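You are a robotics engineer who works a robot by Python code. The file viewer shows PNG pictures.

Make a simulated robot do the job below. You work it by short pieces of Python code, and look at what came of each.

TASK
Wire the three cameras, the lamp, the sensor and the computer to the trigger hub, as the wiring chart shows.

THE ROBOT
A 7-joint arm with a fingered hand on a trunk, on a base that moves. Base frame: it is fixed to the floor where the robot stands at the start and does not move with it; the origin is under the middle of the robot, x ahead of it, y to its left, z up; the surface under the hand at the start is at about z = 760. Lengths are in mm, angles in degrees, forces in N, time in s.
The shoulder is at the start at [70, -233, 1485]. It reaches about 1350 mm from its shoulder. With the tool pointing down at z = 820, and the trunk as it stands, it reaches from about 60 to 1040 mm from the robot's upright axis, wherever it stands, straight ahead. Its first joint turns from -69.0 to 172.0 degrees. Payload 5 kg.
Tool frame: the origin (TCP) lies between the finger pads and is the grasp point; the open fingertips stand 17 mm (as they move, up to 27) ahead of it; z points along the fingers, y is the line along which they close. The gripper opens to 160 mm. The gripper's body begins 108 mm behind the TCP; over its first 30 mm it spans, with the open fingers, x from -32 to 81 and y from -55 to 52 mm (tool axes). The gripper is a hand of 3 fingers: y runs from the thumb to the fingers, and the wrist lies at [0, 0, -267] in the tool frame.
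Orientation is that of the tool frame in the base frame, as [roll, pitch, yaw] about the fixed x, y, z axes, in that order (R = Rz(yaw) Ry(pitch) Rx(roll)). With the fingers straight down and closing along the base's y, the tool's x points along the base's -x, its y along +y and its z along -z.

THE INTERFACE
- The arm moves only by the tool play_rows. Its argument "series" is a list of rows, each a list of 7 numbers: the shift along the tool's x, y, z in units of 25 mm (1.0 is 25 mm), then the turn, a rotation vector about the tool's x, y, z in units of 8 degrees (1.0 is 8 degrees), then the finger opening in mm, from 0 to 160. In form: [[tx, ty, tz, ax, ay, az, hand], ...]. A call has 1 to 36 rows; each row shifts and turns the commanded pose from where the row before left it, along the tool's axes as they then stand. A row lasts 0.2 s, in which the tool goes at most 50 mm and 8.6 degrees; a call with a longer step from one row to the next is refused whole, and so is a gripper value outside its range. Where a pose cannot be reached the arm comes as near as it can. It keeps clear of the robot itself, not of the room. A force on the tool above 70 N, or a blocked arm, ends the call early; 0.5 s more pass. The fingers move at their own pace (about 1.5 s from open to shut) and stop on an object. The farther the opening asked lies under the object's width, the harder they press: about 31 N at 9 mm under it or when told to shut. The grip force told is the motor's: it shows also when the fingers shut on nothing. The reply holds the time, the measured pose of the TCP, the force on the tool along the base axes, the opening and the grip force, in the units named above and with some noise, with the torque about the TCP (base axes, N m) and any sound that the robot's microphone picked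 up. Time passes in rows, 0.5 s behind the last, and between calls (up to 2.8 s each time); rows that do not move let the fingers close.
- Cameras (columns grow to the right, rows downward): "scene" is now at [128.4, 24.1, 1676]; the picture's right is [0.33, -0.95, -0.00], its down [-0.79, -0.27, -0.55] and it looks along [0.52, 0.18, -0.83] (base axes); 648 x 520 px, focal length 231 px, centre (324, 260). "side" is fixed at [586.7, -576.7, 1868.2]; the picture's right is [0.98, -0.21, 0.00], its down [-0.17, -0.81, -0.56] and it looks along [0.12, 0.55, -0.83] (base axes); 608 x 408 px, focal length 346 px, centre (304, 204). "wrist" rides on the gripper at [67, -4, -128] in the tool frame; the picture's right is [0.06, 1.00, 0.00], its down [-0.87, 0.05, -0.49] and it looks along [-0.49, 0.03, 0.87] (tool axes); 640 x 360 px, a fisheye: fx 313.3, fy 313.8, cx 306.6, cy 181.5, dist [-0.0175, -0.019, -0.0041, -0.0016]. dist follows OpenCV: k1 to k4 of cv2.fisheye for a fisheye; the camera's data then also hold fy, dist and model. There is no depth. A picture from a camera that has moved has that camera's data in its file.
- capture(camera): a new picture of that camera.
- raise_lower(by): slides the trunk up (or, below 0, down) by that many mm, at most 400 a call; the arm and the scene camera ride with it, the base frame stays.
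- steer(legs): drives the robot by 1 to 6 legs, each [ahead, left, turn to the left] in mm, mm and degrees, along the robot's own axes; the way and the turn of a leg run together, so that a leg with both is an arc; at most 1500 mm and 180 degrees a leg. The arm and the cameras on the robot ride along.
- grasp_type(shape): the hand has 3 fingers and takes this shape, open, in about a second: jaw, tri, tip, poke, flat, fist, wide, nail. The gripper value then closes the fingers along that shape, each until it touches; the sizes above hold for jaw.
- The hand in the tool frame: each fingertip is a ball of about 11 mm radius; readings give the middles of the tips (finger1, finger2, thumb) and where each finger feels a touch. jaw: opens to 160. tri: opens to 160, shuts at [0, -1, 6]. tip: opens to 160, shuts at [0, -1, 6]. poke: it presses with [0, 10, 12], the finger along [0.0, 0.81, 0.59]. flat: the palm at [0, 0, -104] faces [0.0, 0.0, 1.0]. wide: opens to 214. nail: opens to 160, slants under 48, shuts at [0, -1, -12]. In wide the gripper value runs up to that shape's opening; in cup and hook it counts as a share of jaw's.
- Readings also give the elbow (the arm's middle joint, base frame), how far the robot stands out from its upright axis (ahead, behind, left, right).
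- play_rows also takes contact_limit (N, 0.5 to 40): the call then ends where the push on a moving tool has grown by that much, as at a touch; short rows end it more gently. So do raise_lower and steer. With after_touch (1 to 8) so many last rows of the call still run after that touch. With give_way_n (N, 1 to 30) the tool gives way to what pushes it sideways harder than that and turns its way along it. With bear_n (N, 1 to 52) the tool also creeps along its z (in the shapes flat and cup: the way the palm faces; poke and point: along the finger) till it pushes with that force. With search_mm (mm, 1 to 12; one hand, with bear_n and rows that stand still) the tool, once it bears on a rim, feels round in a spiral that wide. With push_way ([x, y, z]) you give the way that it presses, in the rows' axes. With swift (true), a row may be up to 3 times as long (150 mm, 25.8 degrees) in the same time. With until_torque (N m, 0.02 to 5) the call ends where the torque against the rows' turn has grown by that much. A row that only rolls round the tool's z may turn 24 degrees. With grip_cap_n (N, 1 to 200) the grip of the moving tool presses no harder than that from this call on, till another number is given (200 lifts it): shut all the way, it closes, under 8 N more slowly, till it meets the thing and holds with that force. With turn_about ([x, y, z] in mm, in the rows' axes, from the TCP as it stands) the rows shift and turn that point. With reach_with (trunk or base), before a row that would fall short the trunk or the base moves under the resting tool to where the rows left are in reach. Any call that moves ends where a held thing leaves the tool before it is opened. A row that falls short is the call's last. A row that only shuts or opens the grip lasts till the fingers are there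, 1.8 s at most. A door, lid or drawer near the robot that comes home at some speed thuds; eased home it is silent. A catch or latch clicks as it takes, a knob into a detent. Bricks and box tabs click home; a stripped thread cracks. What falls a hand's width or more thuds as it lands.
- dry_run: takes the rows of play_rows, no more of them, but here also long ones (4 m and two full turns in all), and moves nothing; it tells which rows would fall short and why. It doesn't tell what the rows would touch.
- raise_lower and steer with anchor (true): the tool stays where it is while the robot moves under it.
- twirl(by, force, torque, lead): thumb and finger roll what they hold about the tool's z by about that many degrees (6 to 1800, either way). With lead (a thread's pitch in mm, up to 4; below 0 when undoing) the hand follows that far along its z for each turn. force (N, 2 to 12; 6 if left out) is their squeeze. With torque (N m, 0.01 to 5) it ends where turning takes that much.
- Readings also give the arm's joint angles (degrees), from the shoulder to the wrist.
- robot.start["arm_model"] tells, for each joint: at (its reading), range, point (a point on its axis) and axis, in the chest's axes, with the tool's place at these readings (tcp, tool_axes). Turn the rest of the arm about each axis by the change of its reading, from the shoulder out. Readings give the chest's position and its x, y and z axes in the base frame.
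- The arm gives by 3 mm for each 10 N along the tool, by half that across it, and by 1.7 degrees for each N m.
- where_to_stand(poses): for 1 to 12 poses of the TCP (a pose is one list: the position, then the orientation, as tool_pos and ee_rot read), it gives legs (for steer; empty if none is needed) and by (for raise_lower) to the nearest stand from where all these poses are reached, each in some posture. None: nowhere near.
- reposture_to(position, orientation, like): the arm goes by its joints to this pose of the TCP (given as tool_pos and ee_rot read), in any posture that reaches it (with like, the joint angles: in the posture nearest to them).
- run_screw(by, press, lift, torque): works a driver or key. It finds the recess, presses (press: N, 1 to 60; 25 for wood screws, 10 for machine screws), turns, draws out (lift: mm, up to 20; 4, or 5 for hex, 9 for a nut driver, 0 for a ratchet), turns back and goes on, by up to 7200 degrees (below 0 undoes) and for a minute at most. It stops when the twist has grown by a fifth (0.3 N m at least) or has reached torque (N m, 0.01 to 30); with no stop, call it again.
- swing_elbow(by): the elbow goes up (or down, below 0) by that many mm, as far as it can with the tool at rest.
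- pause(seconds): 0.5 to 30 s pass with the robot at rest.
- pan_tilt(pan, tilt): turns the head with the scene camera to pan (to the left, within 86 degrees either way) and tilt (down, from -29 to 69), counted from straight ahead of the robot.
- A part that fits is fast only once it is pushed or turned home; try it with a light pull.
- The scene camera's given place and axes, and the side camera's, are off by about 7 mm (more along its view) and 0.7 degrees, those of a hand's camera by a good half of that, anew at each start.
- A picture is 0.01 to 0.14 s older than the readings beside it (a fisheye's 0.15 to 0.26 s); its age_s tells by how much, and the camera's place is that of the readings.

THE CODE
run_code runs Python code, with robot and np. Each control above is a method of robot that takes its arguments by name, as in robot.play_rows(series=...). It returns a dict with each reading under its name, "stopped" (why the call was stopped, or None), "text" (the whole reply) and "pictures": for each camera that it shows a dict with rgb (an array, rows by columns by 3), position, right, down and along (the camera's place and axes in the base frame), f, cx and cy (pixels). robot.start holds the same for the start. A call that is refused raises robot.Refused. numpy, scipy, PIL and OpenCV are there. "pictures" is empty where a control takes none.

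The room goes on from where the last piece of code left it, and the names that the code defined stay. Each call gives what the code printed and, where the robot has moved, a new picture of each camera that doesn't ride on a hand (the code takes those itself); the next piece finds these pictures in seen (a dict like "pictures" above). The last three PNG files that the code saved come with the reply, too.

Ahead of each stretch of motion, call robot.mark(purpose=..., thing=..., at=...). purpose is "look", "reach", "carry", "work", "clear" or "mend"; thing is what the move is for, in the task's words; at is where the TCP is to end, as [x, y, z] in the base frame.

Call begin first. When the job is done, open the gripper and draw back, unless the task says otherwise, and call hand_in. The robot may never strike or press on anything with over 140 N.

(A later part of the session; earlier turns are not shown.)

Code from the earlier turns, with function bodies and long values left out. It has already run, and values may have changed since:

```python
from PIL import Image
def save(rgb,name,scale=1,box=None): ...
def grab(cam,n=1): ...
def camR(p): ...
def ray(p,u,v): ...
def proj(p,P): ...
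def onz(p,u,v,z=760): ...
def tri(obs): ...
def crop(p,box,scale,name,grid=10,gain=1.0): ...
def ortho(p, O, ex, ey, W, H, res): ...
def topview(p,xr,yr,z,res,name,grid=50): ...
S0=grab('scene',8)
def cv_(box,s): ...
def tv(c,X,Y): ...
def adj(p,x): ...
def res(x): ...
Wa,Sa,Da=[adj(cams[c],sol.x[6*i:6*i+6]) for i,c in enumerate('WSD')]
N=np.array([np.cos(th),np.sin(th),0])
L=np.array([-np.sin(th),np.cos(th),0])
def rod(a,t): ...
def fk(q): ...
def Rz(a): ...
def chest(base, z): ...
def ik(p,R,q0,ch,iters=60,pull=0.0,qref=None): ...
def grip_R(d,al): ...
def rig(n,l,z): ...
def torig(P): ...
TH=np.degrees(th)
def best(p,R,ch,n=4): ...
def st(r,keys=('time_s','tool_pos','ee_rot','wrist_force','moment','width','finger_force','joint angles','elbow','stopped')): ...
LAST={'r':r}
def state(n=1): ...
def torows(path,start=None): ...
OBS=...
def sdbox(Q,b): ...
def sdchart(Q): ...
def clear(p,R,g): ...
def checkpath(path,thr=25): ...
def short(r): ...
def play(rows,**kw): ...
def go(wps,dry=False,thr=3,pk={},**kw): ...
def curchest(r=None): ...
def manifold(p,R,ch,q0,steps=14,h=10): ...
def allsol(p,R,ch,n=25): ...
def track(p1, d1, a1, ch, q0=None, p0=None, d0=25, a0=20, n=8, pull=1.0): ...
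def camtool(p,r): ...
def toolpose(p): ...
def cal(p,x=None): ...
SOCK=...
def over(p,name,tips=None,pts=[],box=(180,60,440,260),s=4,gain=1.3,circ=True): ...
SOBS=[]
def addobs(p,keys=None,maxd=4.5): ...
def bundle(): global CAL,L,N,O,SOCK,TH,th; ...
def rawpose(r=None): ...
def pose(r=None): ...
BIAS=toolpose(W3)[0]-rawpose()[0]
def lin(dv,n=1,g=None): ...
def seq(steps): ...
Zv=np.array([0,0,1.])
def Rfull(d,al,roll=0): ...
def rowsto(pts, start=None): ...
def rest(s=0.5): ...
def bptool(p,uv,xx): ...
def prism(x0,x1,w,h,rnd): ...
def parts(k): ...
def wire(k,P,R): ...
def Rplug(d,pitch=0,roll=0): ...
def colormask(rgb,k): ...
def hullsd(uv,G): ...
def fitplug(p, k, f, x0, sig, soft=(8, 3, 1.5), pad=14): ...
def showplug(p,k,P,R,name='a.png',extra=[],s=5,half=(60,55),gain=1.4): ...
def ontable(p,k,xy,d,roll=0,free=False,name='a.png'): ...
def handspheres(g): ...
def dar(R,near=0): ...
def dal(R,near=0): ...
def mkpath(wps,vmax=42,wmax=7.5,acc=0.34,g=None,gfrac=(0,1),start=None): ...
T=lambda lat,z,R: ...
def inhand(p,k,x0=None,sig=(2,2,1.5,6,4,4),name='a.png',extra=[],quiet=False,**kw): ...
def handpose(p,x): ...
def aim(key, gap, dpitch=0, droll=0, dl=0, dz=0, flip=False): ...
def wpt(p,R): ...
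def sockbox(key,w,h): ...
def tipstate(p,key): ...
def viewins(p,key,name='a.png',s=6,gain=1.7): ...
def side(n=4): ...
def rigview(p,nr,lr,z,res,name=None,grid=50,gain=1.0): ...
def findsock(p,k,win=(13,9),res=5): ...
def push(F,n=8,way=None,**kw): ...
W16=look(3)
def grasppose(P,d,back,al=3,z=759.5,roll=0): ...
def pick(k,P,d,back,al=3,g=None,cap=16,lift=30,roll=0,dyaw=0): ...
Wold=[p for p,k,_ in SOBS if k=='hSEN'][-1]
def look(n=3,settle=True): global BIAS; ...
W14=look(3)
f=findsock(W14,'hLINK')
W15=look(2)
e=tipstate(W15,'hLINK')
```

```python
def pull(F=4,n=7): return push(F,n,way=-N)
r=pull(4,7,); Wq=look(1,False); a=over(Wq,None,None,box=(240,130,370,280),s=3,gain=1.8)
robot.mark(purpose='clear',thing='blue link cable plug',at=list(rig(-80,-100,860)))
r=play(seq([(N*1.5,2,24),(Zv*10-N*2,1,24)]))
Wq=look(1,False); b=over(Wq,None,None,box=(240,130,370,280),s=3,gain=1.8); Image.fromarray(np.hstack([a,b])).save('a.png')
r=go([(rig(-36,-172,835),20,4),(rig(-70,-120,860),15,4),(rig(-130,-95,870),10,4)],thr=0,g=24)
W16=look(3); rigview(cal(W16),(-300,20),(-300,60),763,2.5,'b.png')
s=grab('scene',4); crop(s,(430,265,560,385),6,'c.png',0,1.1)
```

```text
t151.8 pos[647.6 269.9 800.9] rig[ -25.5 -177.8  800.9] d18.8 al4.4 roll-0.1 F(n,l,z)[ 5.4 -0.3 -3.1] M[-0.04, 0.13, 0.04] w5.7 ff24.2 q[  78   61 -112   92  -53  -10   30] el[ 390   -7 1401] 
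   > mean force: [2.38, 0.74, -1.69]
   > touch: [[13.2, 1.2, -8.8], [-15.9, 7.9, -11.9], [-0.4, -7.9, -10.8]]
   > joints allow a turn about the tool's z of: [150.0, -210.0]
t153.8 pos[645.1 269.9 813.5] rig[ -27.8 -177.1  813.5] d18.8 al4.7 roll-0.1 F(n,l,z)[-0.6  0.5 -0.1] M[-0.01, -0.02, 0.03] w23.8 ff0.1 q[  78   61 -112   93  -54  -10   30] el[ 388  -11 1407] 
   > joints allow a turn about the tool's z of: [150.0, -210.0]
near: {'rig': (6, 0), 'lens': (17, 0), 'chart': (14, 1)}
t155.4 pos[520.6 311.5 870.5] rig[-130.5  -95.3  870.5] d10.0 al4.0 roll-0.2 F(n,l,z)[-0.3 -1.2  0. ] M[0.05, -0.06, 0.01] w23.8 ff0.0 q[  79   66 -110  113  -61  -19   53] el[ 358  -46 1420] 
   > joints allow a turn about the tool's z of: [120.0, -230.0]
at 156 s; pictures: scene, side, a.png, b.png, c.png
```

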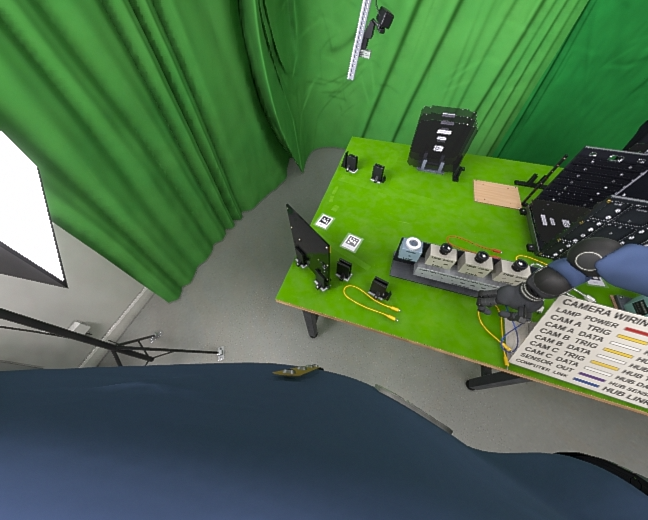

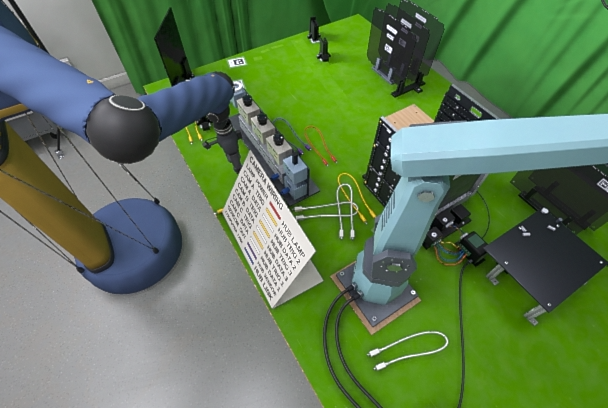

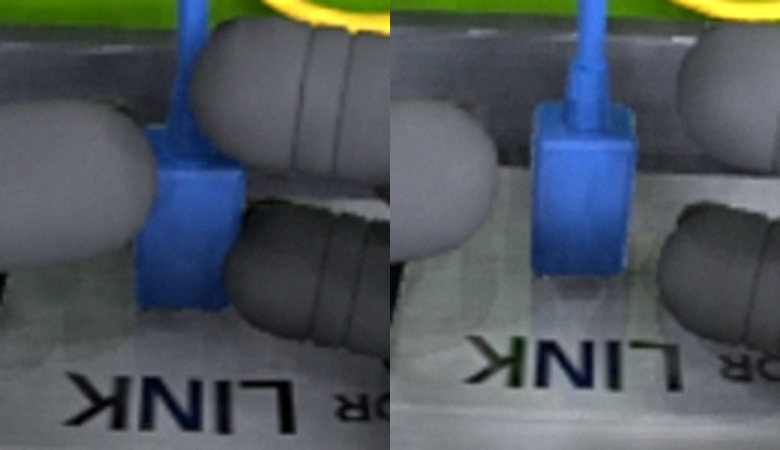

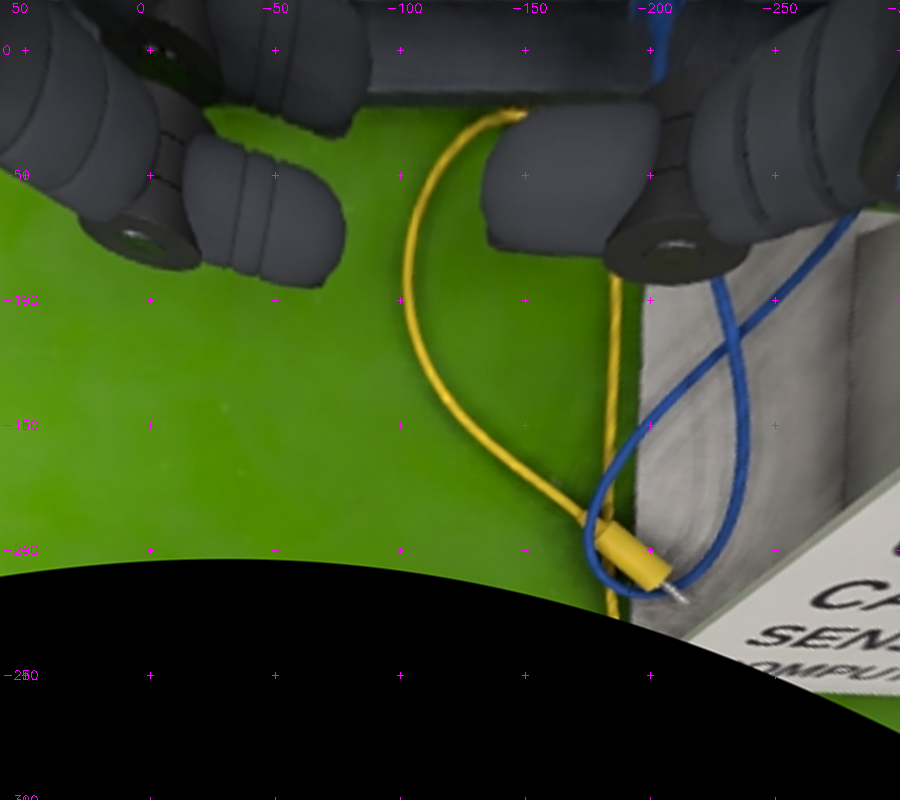

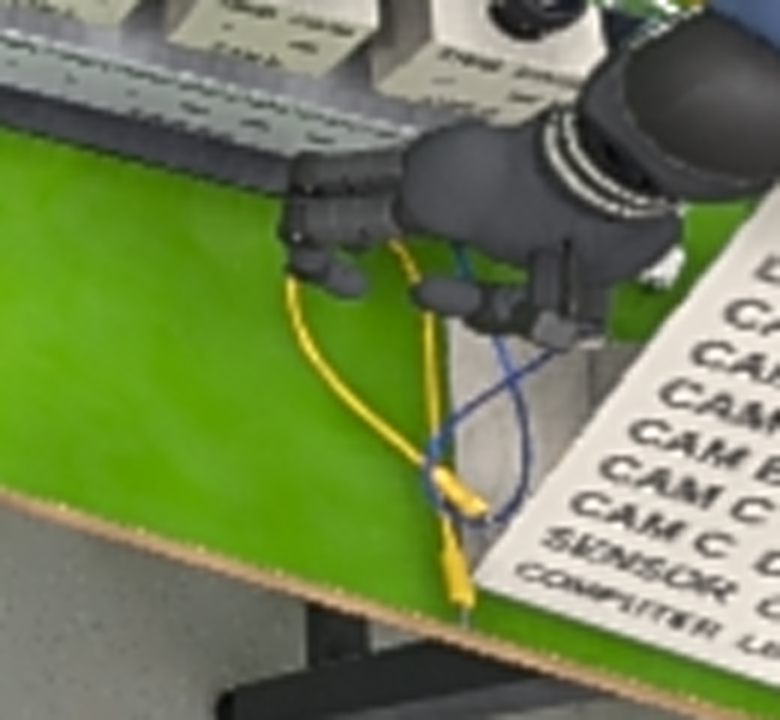

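```python
robot.mark(purpose='mend',thing='yellow trigger cable',at=list(rig(-82,-103,760)))
pg,Rg=grasppose(rig(-80,-103,0),TH,0,1,762)
r=go([(pg+Zv*30,TH,1),(pg,TH,1)],g=20,thr=0)
r=play(lin([0,0,0],4),bear_n=3)
r=play(lin([0,0,0],1,0),bear_n=3,grip_cap_n=8); print(r['fingertips'])
robot.mark(purpose='mend',thing='yellow trigger cable',at=list(rig(-110,-30,860)))
r=go([(rig(-84,-98,785),TH,1),(rig(-110,-30,860),TH+10,1)],vmax=22)
W16=look(2); over(W16,'a.png',None,box=(0,0,640,360),s=2,gain=1.3)
s=grab('scene',3); crop(s,(410,245,560,385),5,'c.png',0,1.1)
```

```text
t157.2 pos[571.5 322.4 760.1] rig[ -78.9 -102.5  760.1] d19.8 al0.9 roll0.1 F(n,l,z)[ 0.8 -0.1  0.6] M[-0.05, -0.02, 0.0] w20.3 ff0.2 q[  74   57 -113   97  -53  -14   37] el[ 404   20 1377] 
   > joints allow a turn about the tool's z of: [140.0, -220.0]
t158.2 pos[569.1 322.2 758.6] rig[ -81.2 -101.9  758.6] d19.7 al0.9 roll0.0 F(n,l,z)[-0.4  0.5  3.5] M[0.02, 0.03, 0.02] w20.4 ff0.1 q[  74   57 -113   96  -53  -14   37] el[ 404   16 1378] 
   > mean force: [-0.26, -0.32, 0.84]
   > touch: [[18.9, 17.5, -2.0], -, [2.0, -21.2, -1.5]]
   > joints allow a turn about the tool's z of: [140.0, -220.0]
t158.9 pos[569.4 322.4 758.2] rig[ -80.9 -101.8  758.2] d19.7 al1.0 roll0.0 F(n,l,z)[0.3 0.1 2.2] M[-0.03, 0.0, -0.04] w8.4 ff0.0 q[  74   57 -113   96  -53  -14   37] el[ 404   16 1378] 
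   > touch: [[15.3, 13.6, -1.3], [-15.0, 12.5, -1.2], [-0.2, -16.5, -2.6]]
   > joints allow a turn about the tool's z of: [140.0, -220.0]
[[14.5, 12.2, -12.6], [-14.8, 13.6, -12.6], [-0.6, -16.7, -12.8]]
t161.4 pos[518.6 378.3 859.8] rig[-109.5  -31.9  859.8] d30.3 al1.1 roll0.1 F(n,l,z)[0.2 0.  0.7] M[0.02, -0.01, -0.01] w0.2 ff7.7 q[  80   58 -112  111  -63  -16   39] el[ 408   10 1415] 
   > joints allow a turn about the tool's z of: [130.0, -210.0]
at 162 s; pictures: scene, side, a.png, c.png
```

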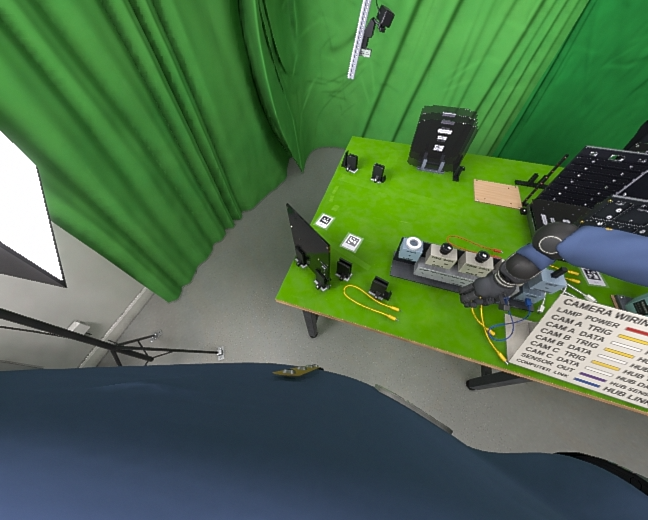

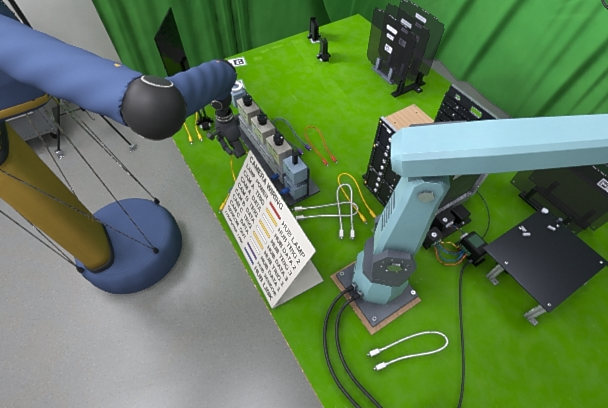

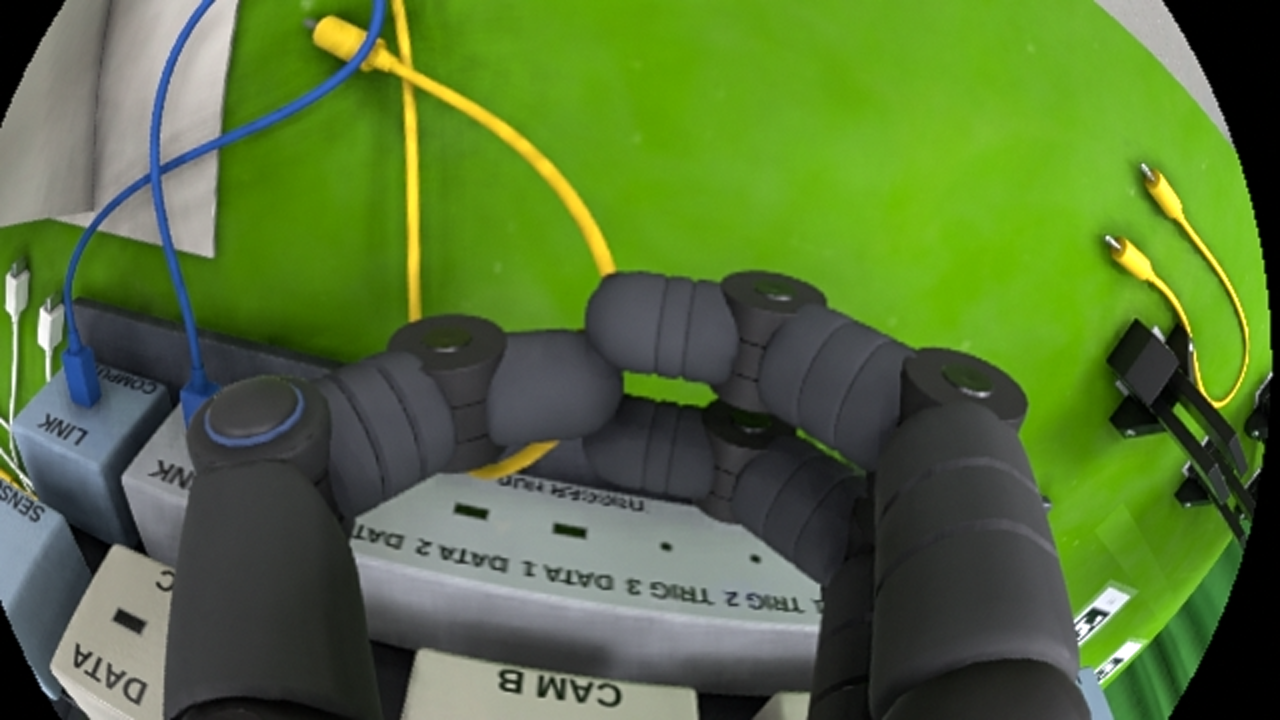

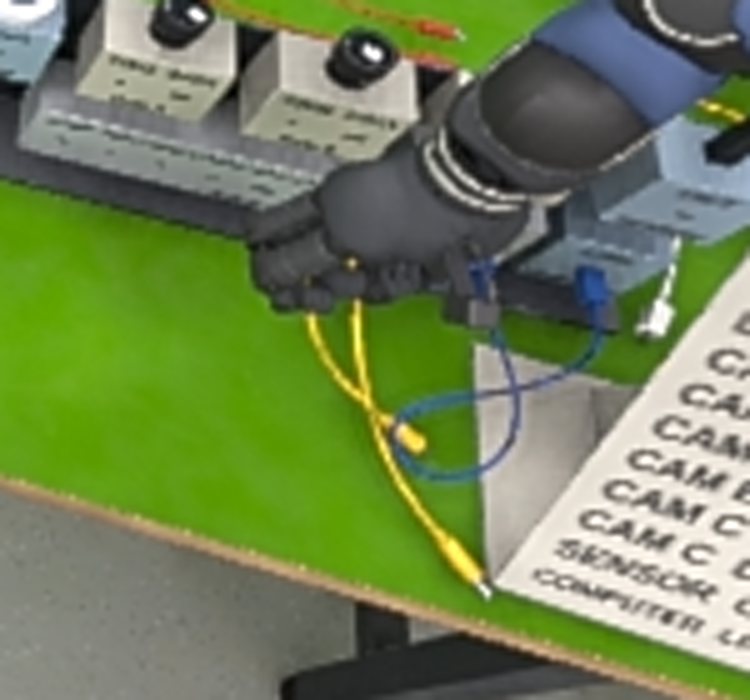

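```python
r=go([(rig(-125,40,990),TH+20,1)],vmax=22,pk=dict(grip_cap_n=12))
W16=look(2); over(W16,'a.png',None,box=(0,0,640,360),s=1.5 and 2,gain=1.2)
s=grab('scene',3); crop(s,(400,235,560,385),4,'c.png',0,1.1)
s=grab('side',3); crop(s,(160,70,290,230),4,'b.png',0,1.1)
```

```text
t164.4 pos[480.6 439.7 989.7] rig[-124.2   38.9  989.7] d39.8 al0.4 roll0.3 F(n,l,z)[ 0.7 -0.2 -0.2] M[0.01, 0.0, -0.01] w0.2 ff12.4 q[  90   56 -108  122  -74  -10   45] el[ 427   34 1473] 
   > joints allow a turn about the tool's z of: [130.0, -220.0]
at 165 s; pictures: scene, side, a.png, c.png, b.png
```

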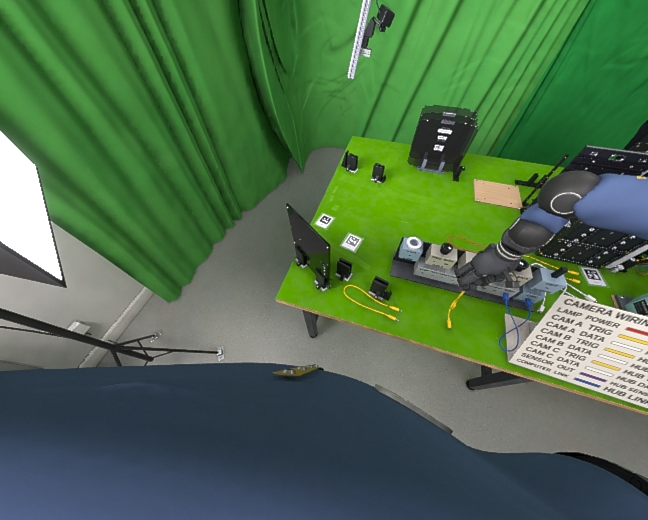

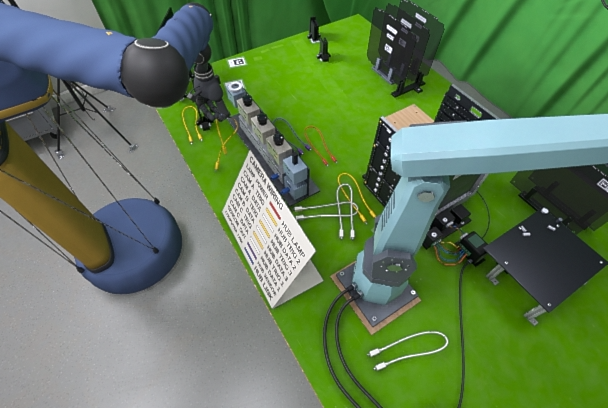

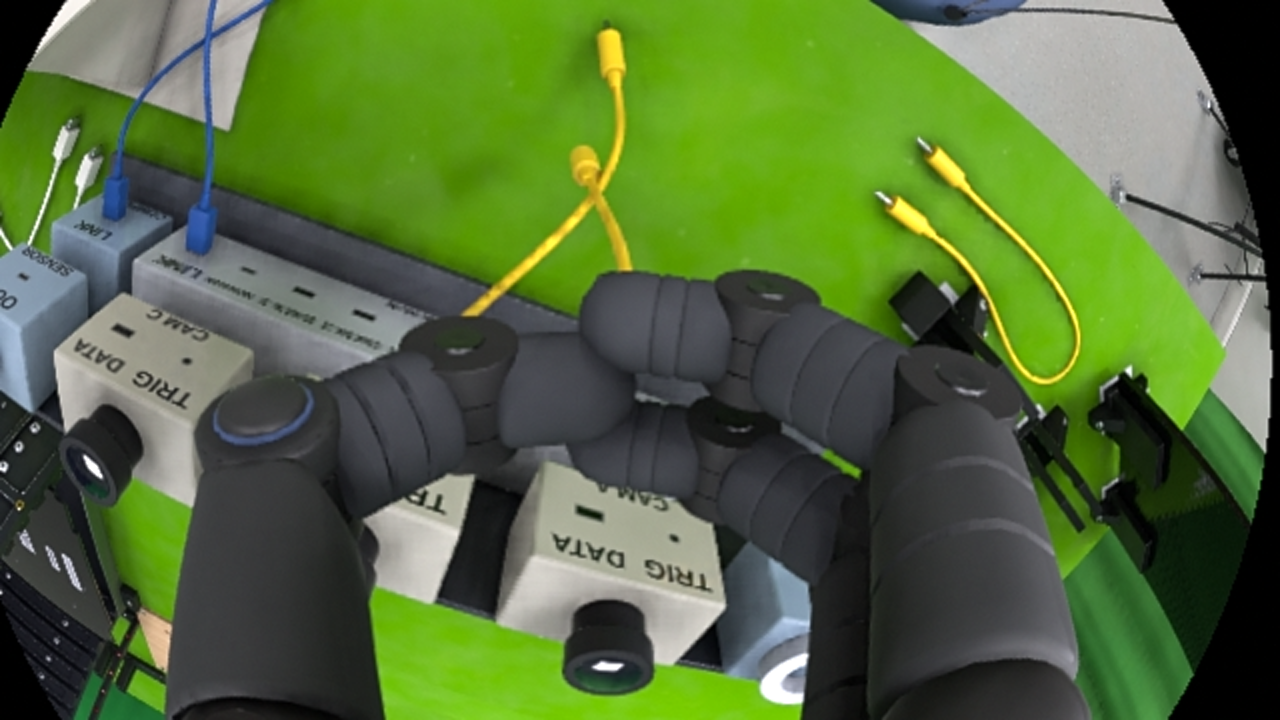

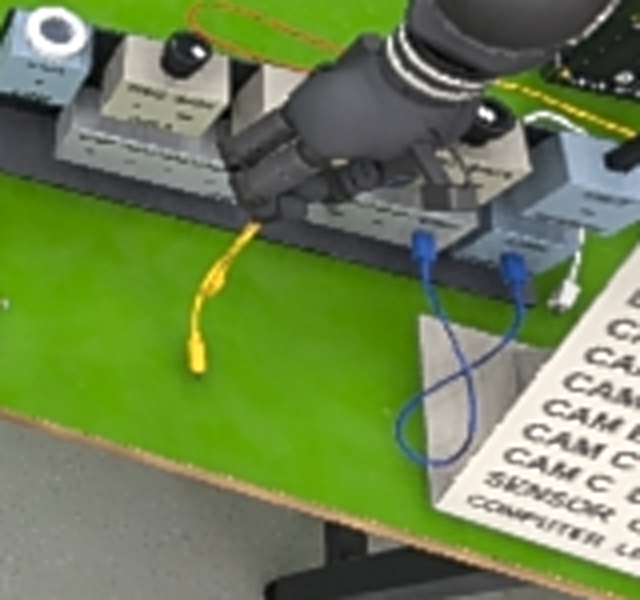

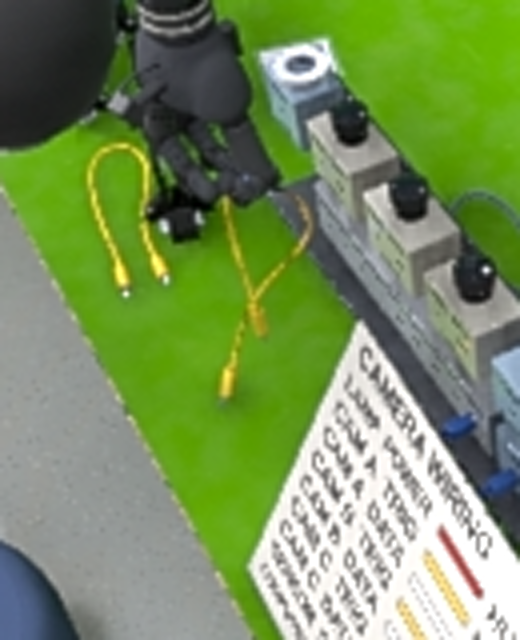

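```python
S2=grab('scene',2)
X,e=tri([(S0,72,88),(S2,351,78)]); print('light bar end',torig(X).round(),e)
print('tags',torig(onz(Sa,152,233)).round(),torig(onz(Sa,181,246)).round(),'far things',torig(onz(Sa,208,180)).round(),torig(onz(Sa,270,162)).round(),torig(onz(Sa,320,170)).round())
wp=[(rig(-125,70,1240),40,28),(rig(-10,140,1390),40,48),(rig(150,185,1340),40,42),(rig(185,200,1140),40,20),(rig(180,290,1020),40,10),(rig(150,390,880),40,4),(rig(125,440,772),40,2)]
go(wp,dry=True,vmax=36)
```

```text
light bar end [ 313.  584. 1359.] [array([-1.3, -2.3]), array([-0.3,  2.3])]
tags [198. 639. 760.] [108. 463. 760.] far things [611. 451. 760.] [777.  88. 760.] [ 679. -238.  760.]
38 rows (not run)
every row is in reach
fingertips at the last pose, as now bent (base frame): [[563.0, 895.0, 785.0], [587.0, 913.0, 786.0], [580.0, 897.0, 787.0]]
at 165 s; pictures: scene, side
```

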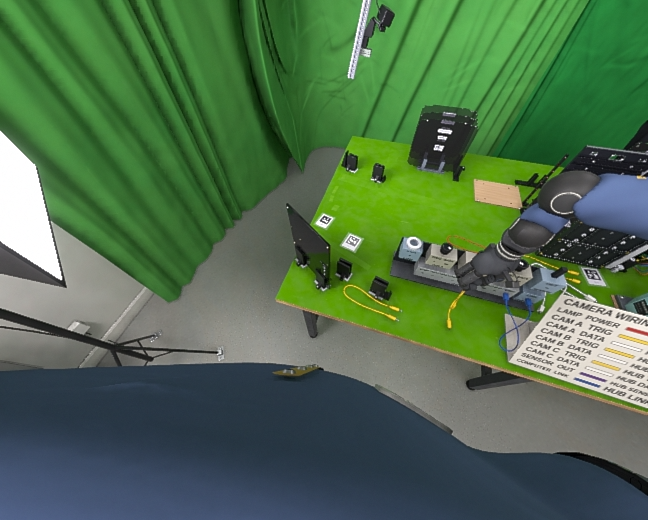

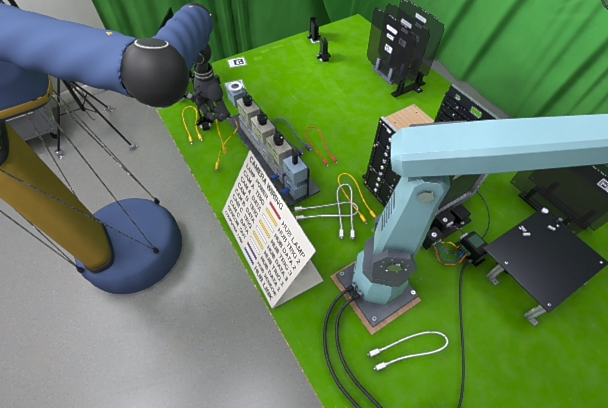

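```python
OBS['light']=(250,800,520,650,1330,1900)
robot.mark(purpose='mend',thing='yellow trigger cable',at=list(rig(175,410,772)))
r=go(wp[:3]+[(rig(190,200,1170),40,22)],vmax=36)
W16=look(1); over(W16,'a.png',None,box=(0,0,640,360),s=1,gain=1.2)
s=grab('scene',2); crop(s,(370,130,520,300),4,'c.png',0,1.1)
s=grab('side',2); crop(s,(200,0,360,170),4,'b.png',0,1.1)
```

```text
t173.3 pos[ 716.4  700.3 1171.1] rig[ 186.6  202.9 1171.1] d40.0 al22.3 roll-0.5 F(n,l,z)[-0.3 -0.1  0.9] M[0.0, 0.0, -0.01] w0.2 ff12.5 q[ 114   32 -124   99  -51    0   46] el[ 478  236 1662] 
   > joints allow a turn about the tool's z of: [130.0, -220.0]
at 178 s; pictures: scene, side, a.png, c.png, b.png
```

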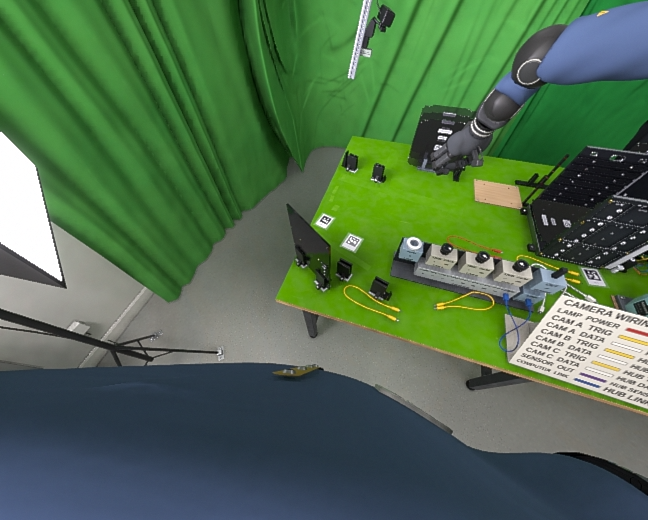

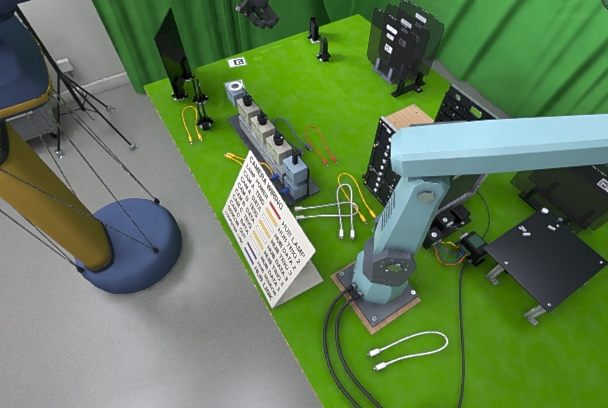

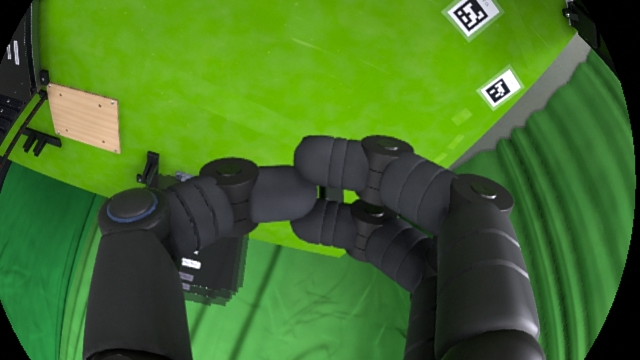

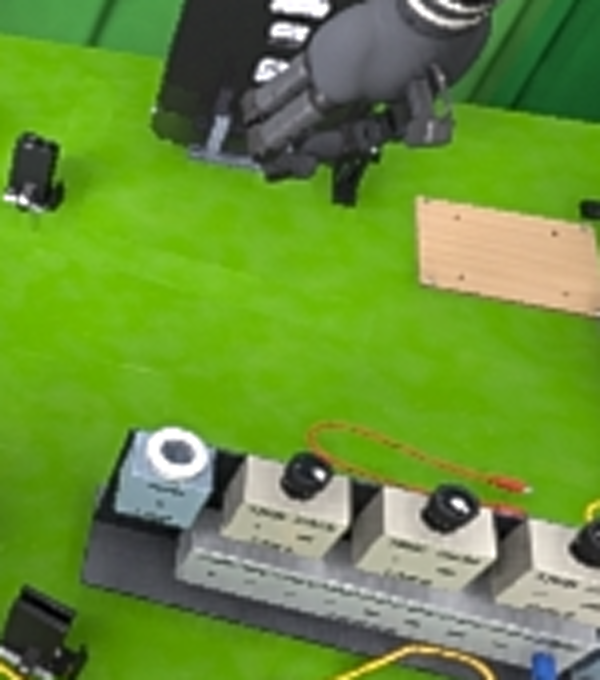

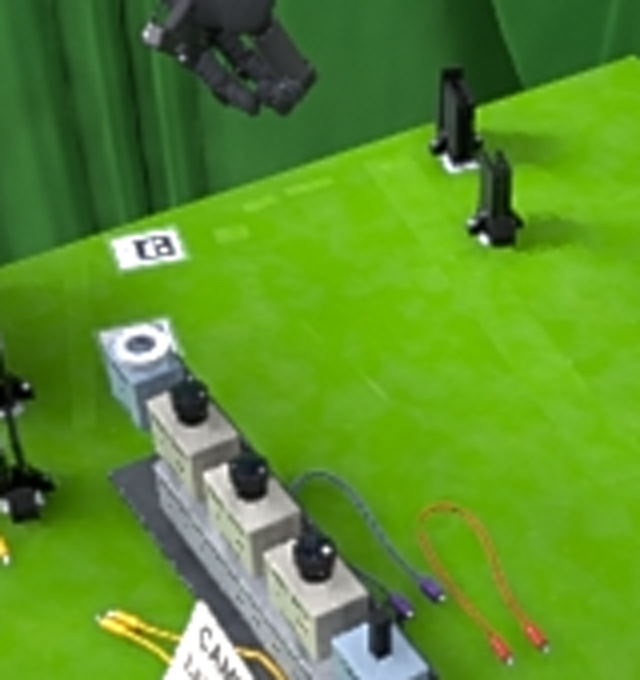

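```python
robot.mark(purpose='reach',thing='purple sensor cable',at=list(rig(205,-70,850)))
wp=[(rig(200,40,1010),-25,10),(rig(205,-75,870),-68,3)]
go(wp,dry=True,g=40)
r=go(wp,g=40)
W16=look(3); rigview(cal(W16),(100,330),(-260,60),765,4,'a.png',20,1.2)
```

```text
17 rows (not run)
every row is in reach
fingertips at the last pose, as now bent (base frame): [[828.0, 464.0, 882.0], [839.0, 436.0, 884.0], [823.0, 446.0, 884.0]]
t183.5 pos[830.1 447.8 868.5] rig[207.  -73.2 868.5] d-67.5 al2.9 roll-0.1 F(n,l,z)[-0.6 -0.4 -0.2] M[0.0, 0.01, 0.01] w38.2 ff0.0 q[  85   33 -118   59  -62    9  117] el[ 504  242 1427] 
   > joints allow a turn about the tool's z of: [60.0, -300.0]
at 184 s; pictures: scene, side, a.png
```

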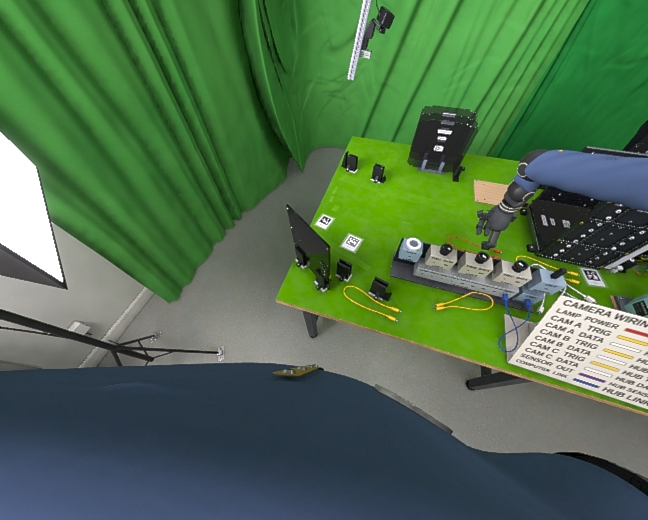

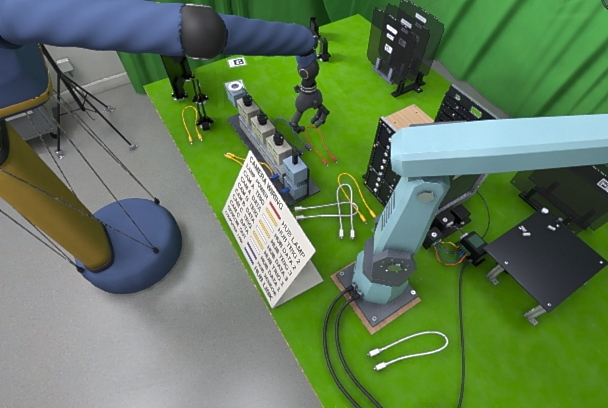

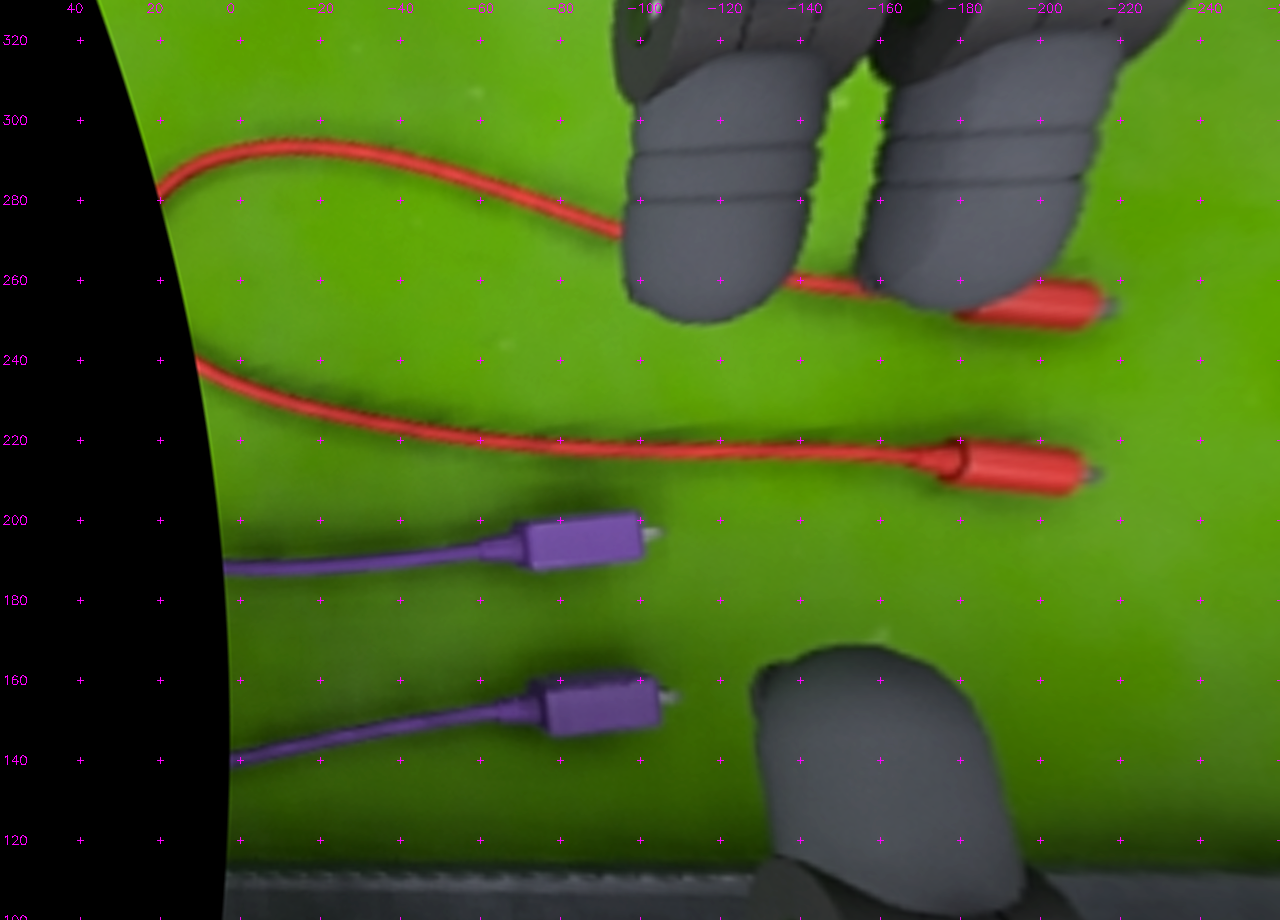

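```python
import inspect
names=['go','pick','ontable','inhand','aim','tipstate','push','pull','look','findsock','grasppose','showplug','viewins','handpose','rowsto','seq','play','clear','Rfull','grip_R','Rplug','dar','pose','over','addobs','bundle','rigview','colormask','lin','wpt','rest','side']
W=look(4,settle=False); save(np.clip(W['rgb']*1.3,0,255),'a.png',2)
D=side(4); save(D['rgb'],'b.png',2)
S=grab('scene',4); save(S['rgb'],'c.png',2)
print(LAST['r']['text'])
```

```text
time_s: 184.0
tool_pos: [828.4, 448.4, 869.4]
ee_rot: [-180.0, 2.7, 112.3]
wrist_force: [-0.9, 0.1, 0.0]
mean force: [-0.18, -0.3, -0.17]
moment: [0.07, 0.01, 0.0]
width: 38.2
finger_force: 0.0
shape: nail
fingertips: [[15.5, 30.3, -10.5], [-15.0, 29.7, -10.5], [1.4, -32.0, -13.1]]
joint angles: [85.2, 32.7, -117.9, 59.1, -62.6, 8.8, 117.4]
elbow: [504.2, 238.6, 1426.7]
trunk travel left (down, up): [-874.0, 66.0]
robot x, y, heading: [-187.5, 528.2, 19.5]
stands out: [1023.0, 280.0, 280.0, 609.0]
chest position: [-180.7, 529.7, 1485.2]
chest axes: [[0.9423, 0.3347, -0.0056], [-0.3347, 0.9423, 0.0043], [0.0067, -0.0022, 1.0]]
head pan, tilt: [19.0, 56.4]
at 184 s; pictures: a.png, b.png, c.png
```

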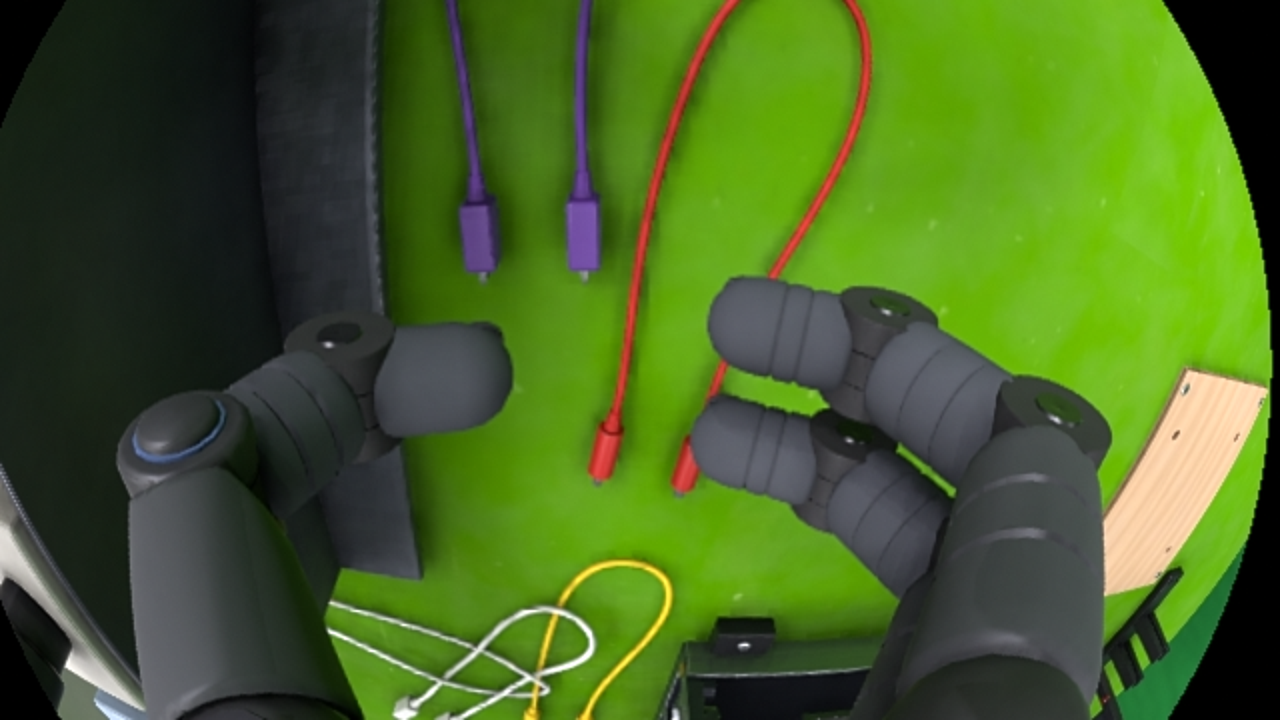

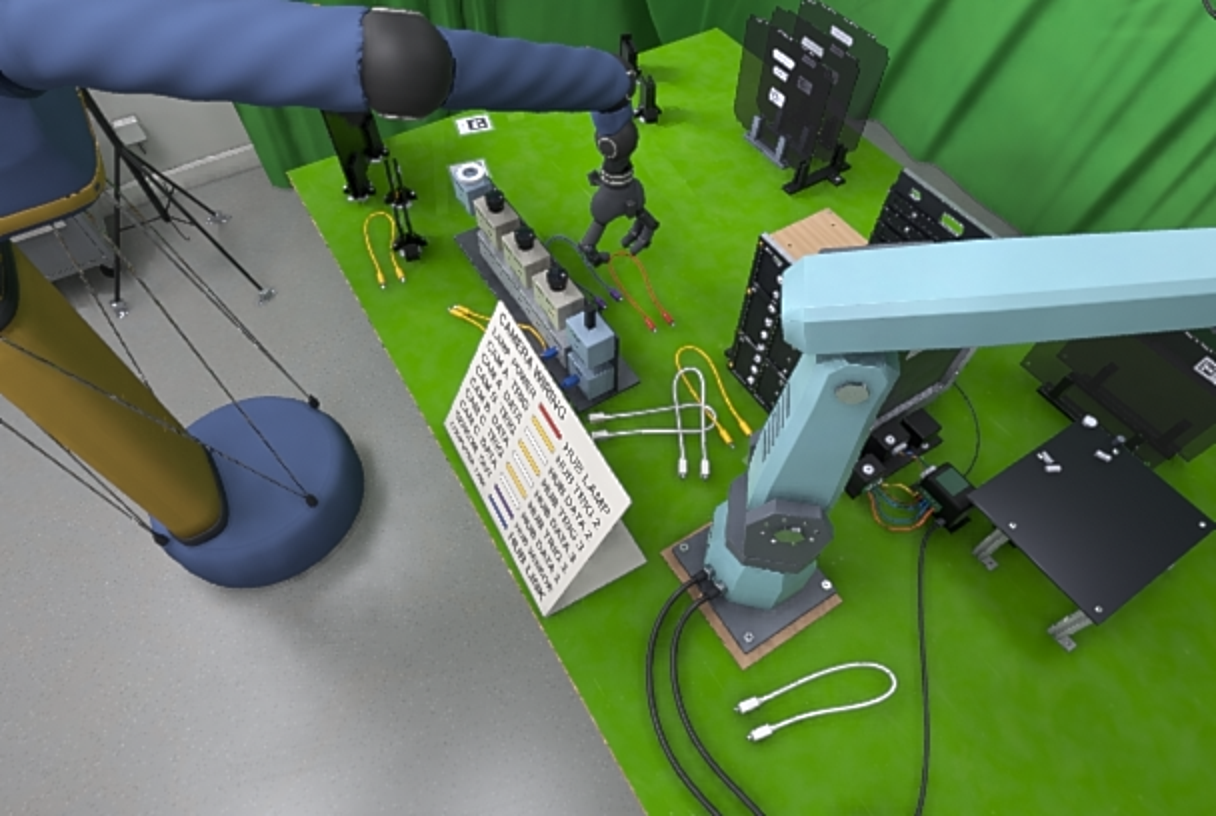

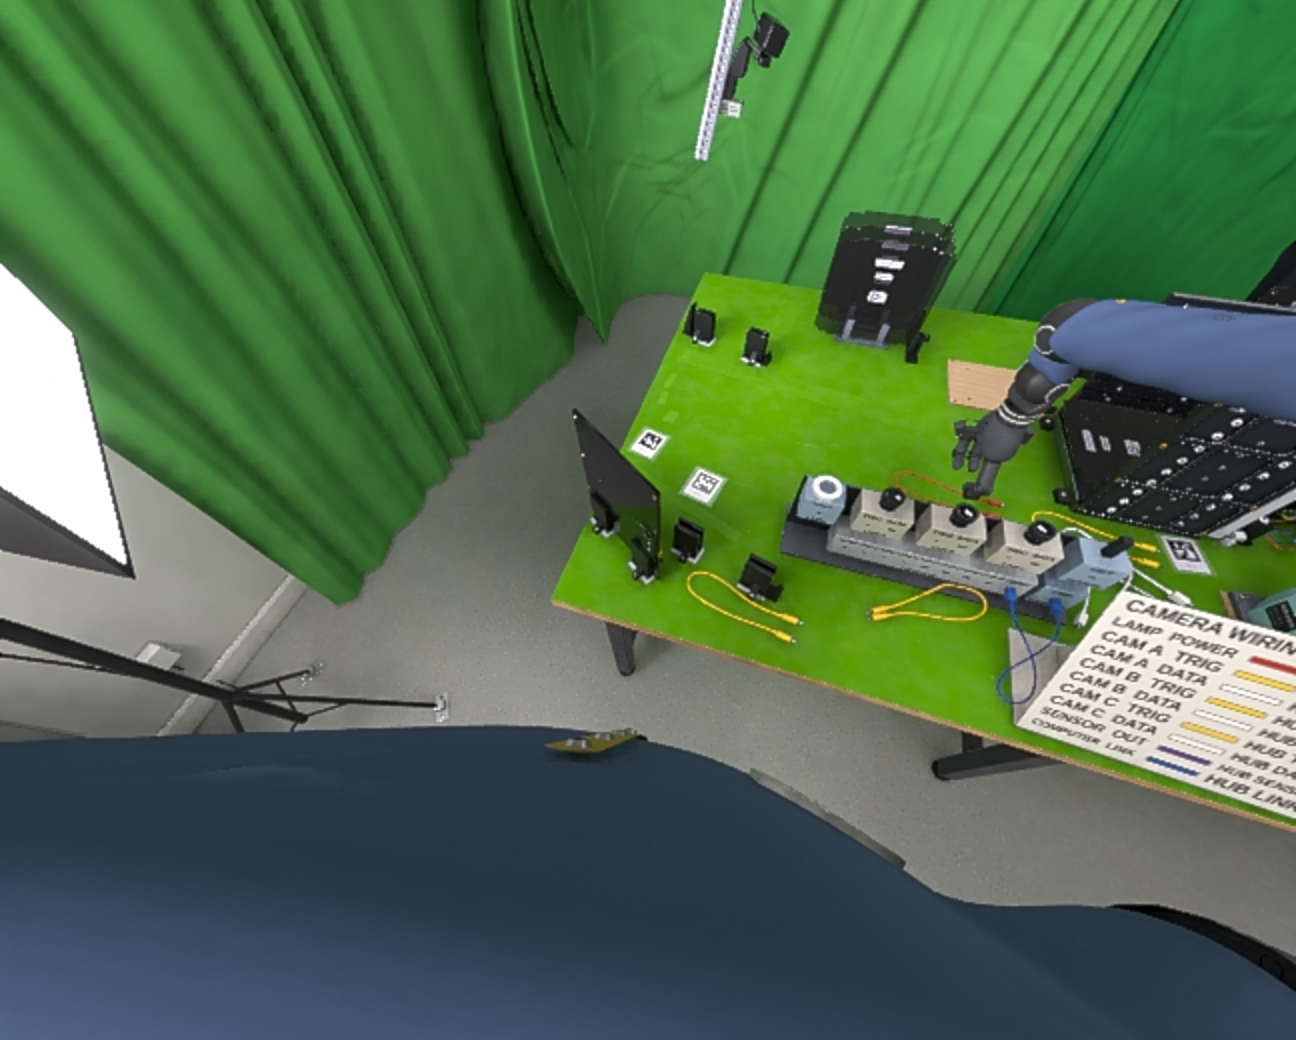

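```python
W=look(12,settle=False)
crop(W,(215,75,315,155),12,'a.png',10,1.4)
crop(W,(280,195,360,260),12,'b.png',10,1.4)
q=cal(W); print(torig(q['position']))
rigview(q,(100,300),(-240,140),765,3.2,'c.png',20,1.3);
```

```text
[198.97276635   1.27261437 992.27262191]
at 184 s; pictures: a.png, b.png, c.png
```

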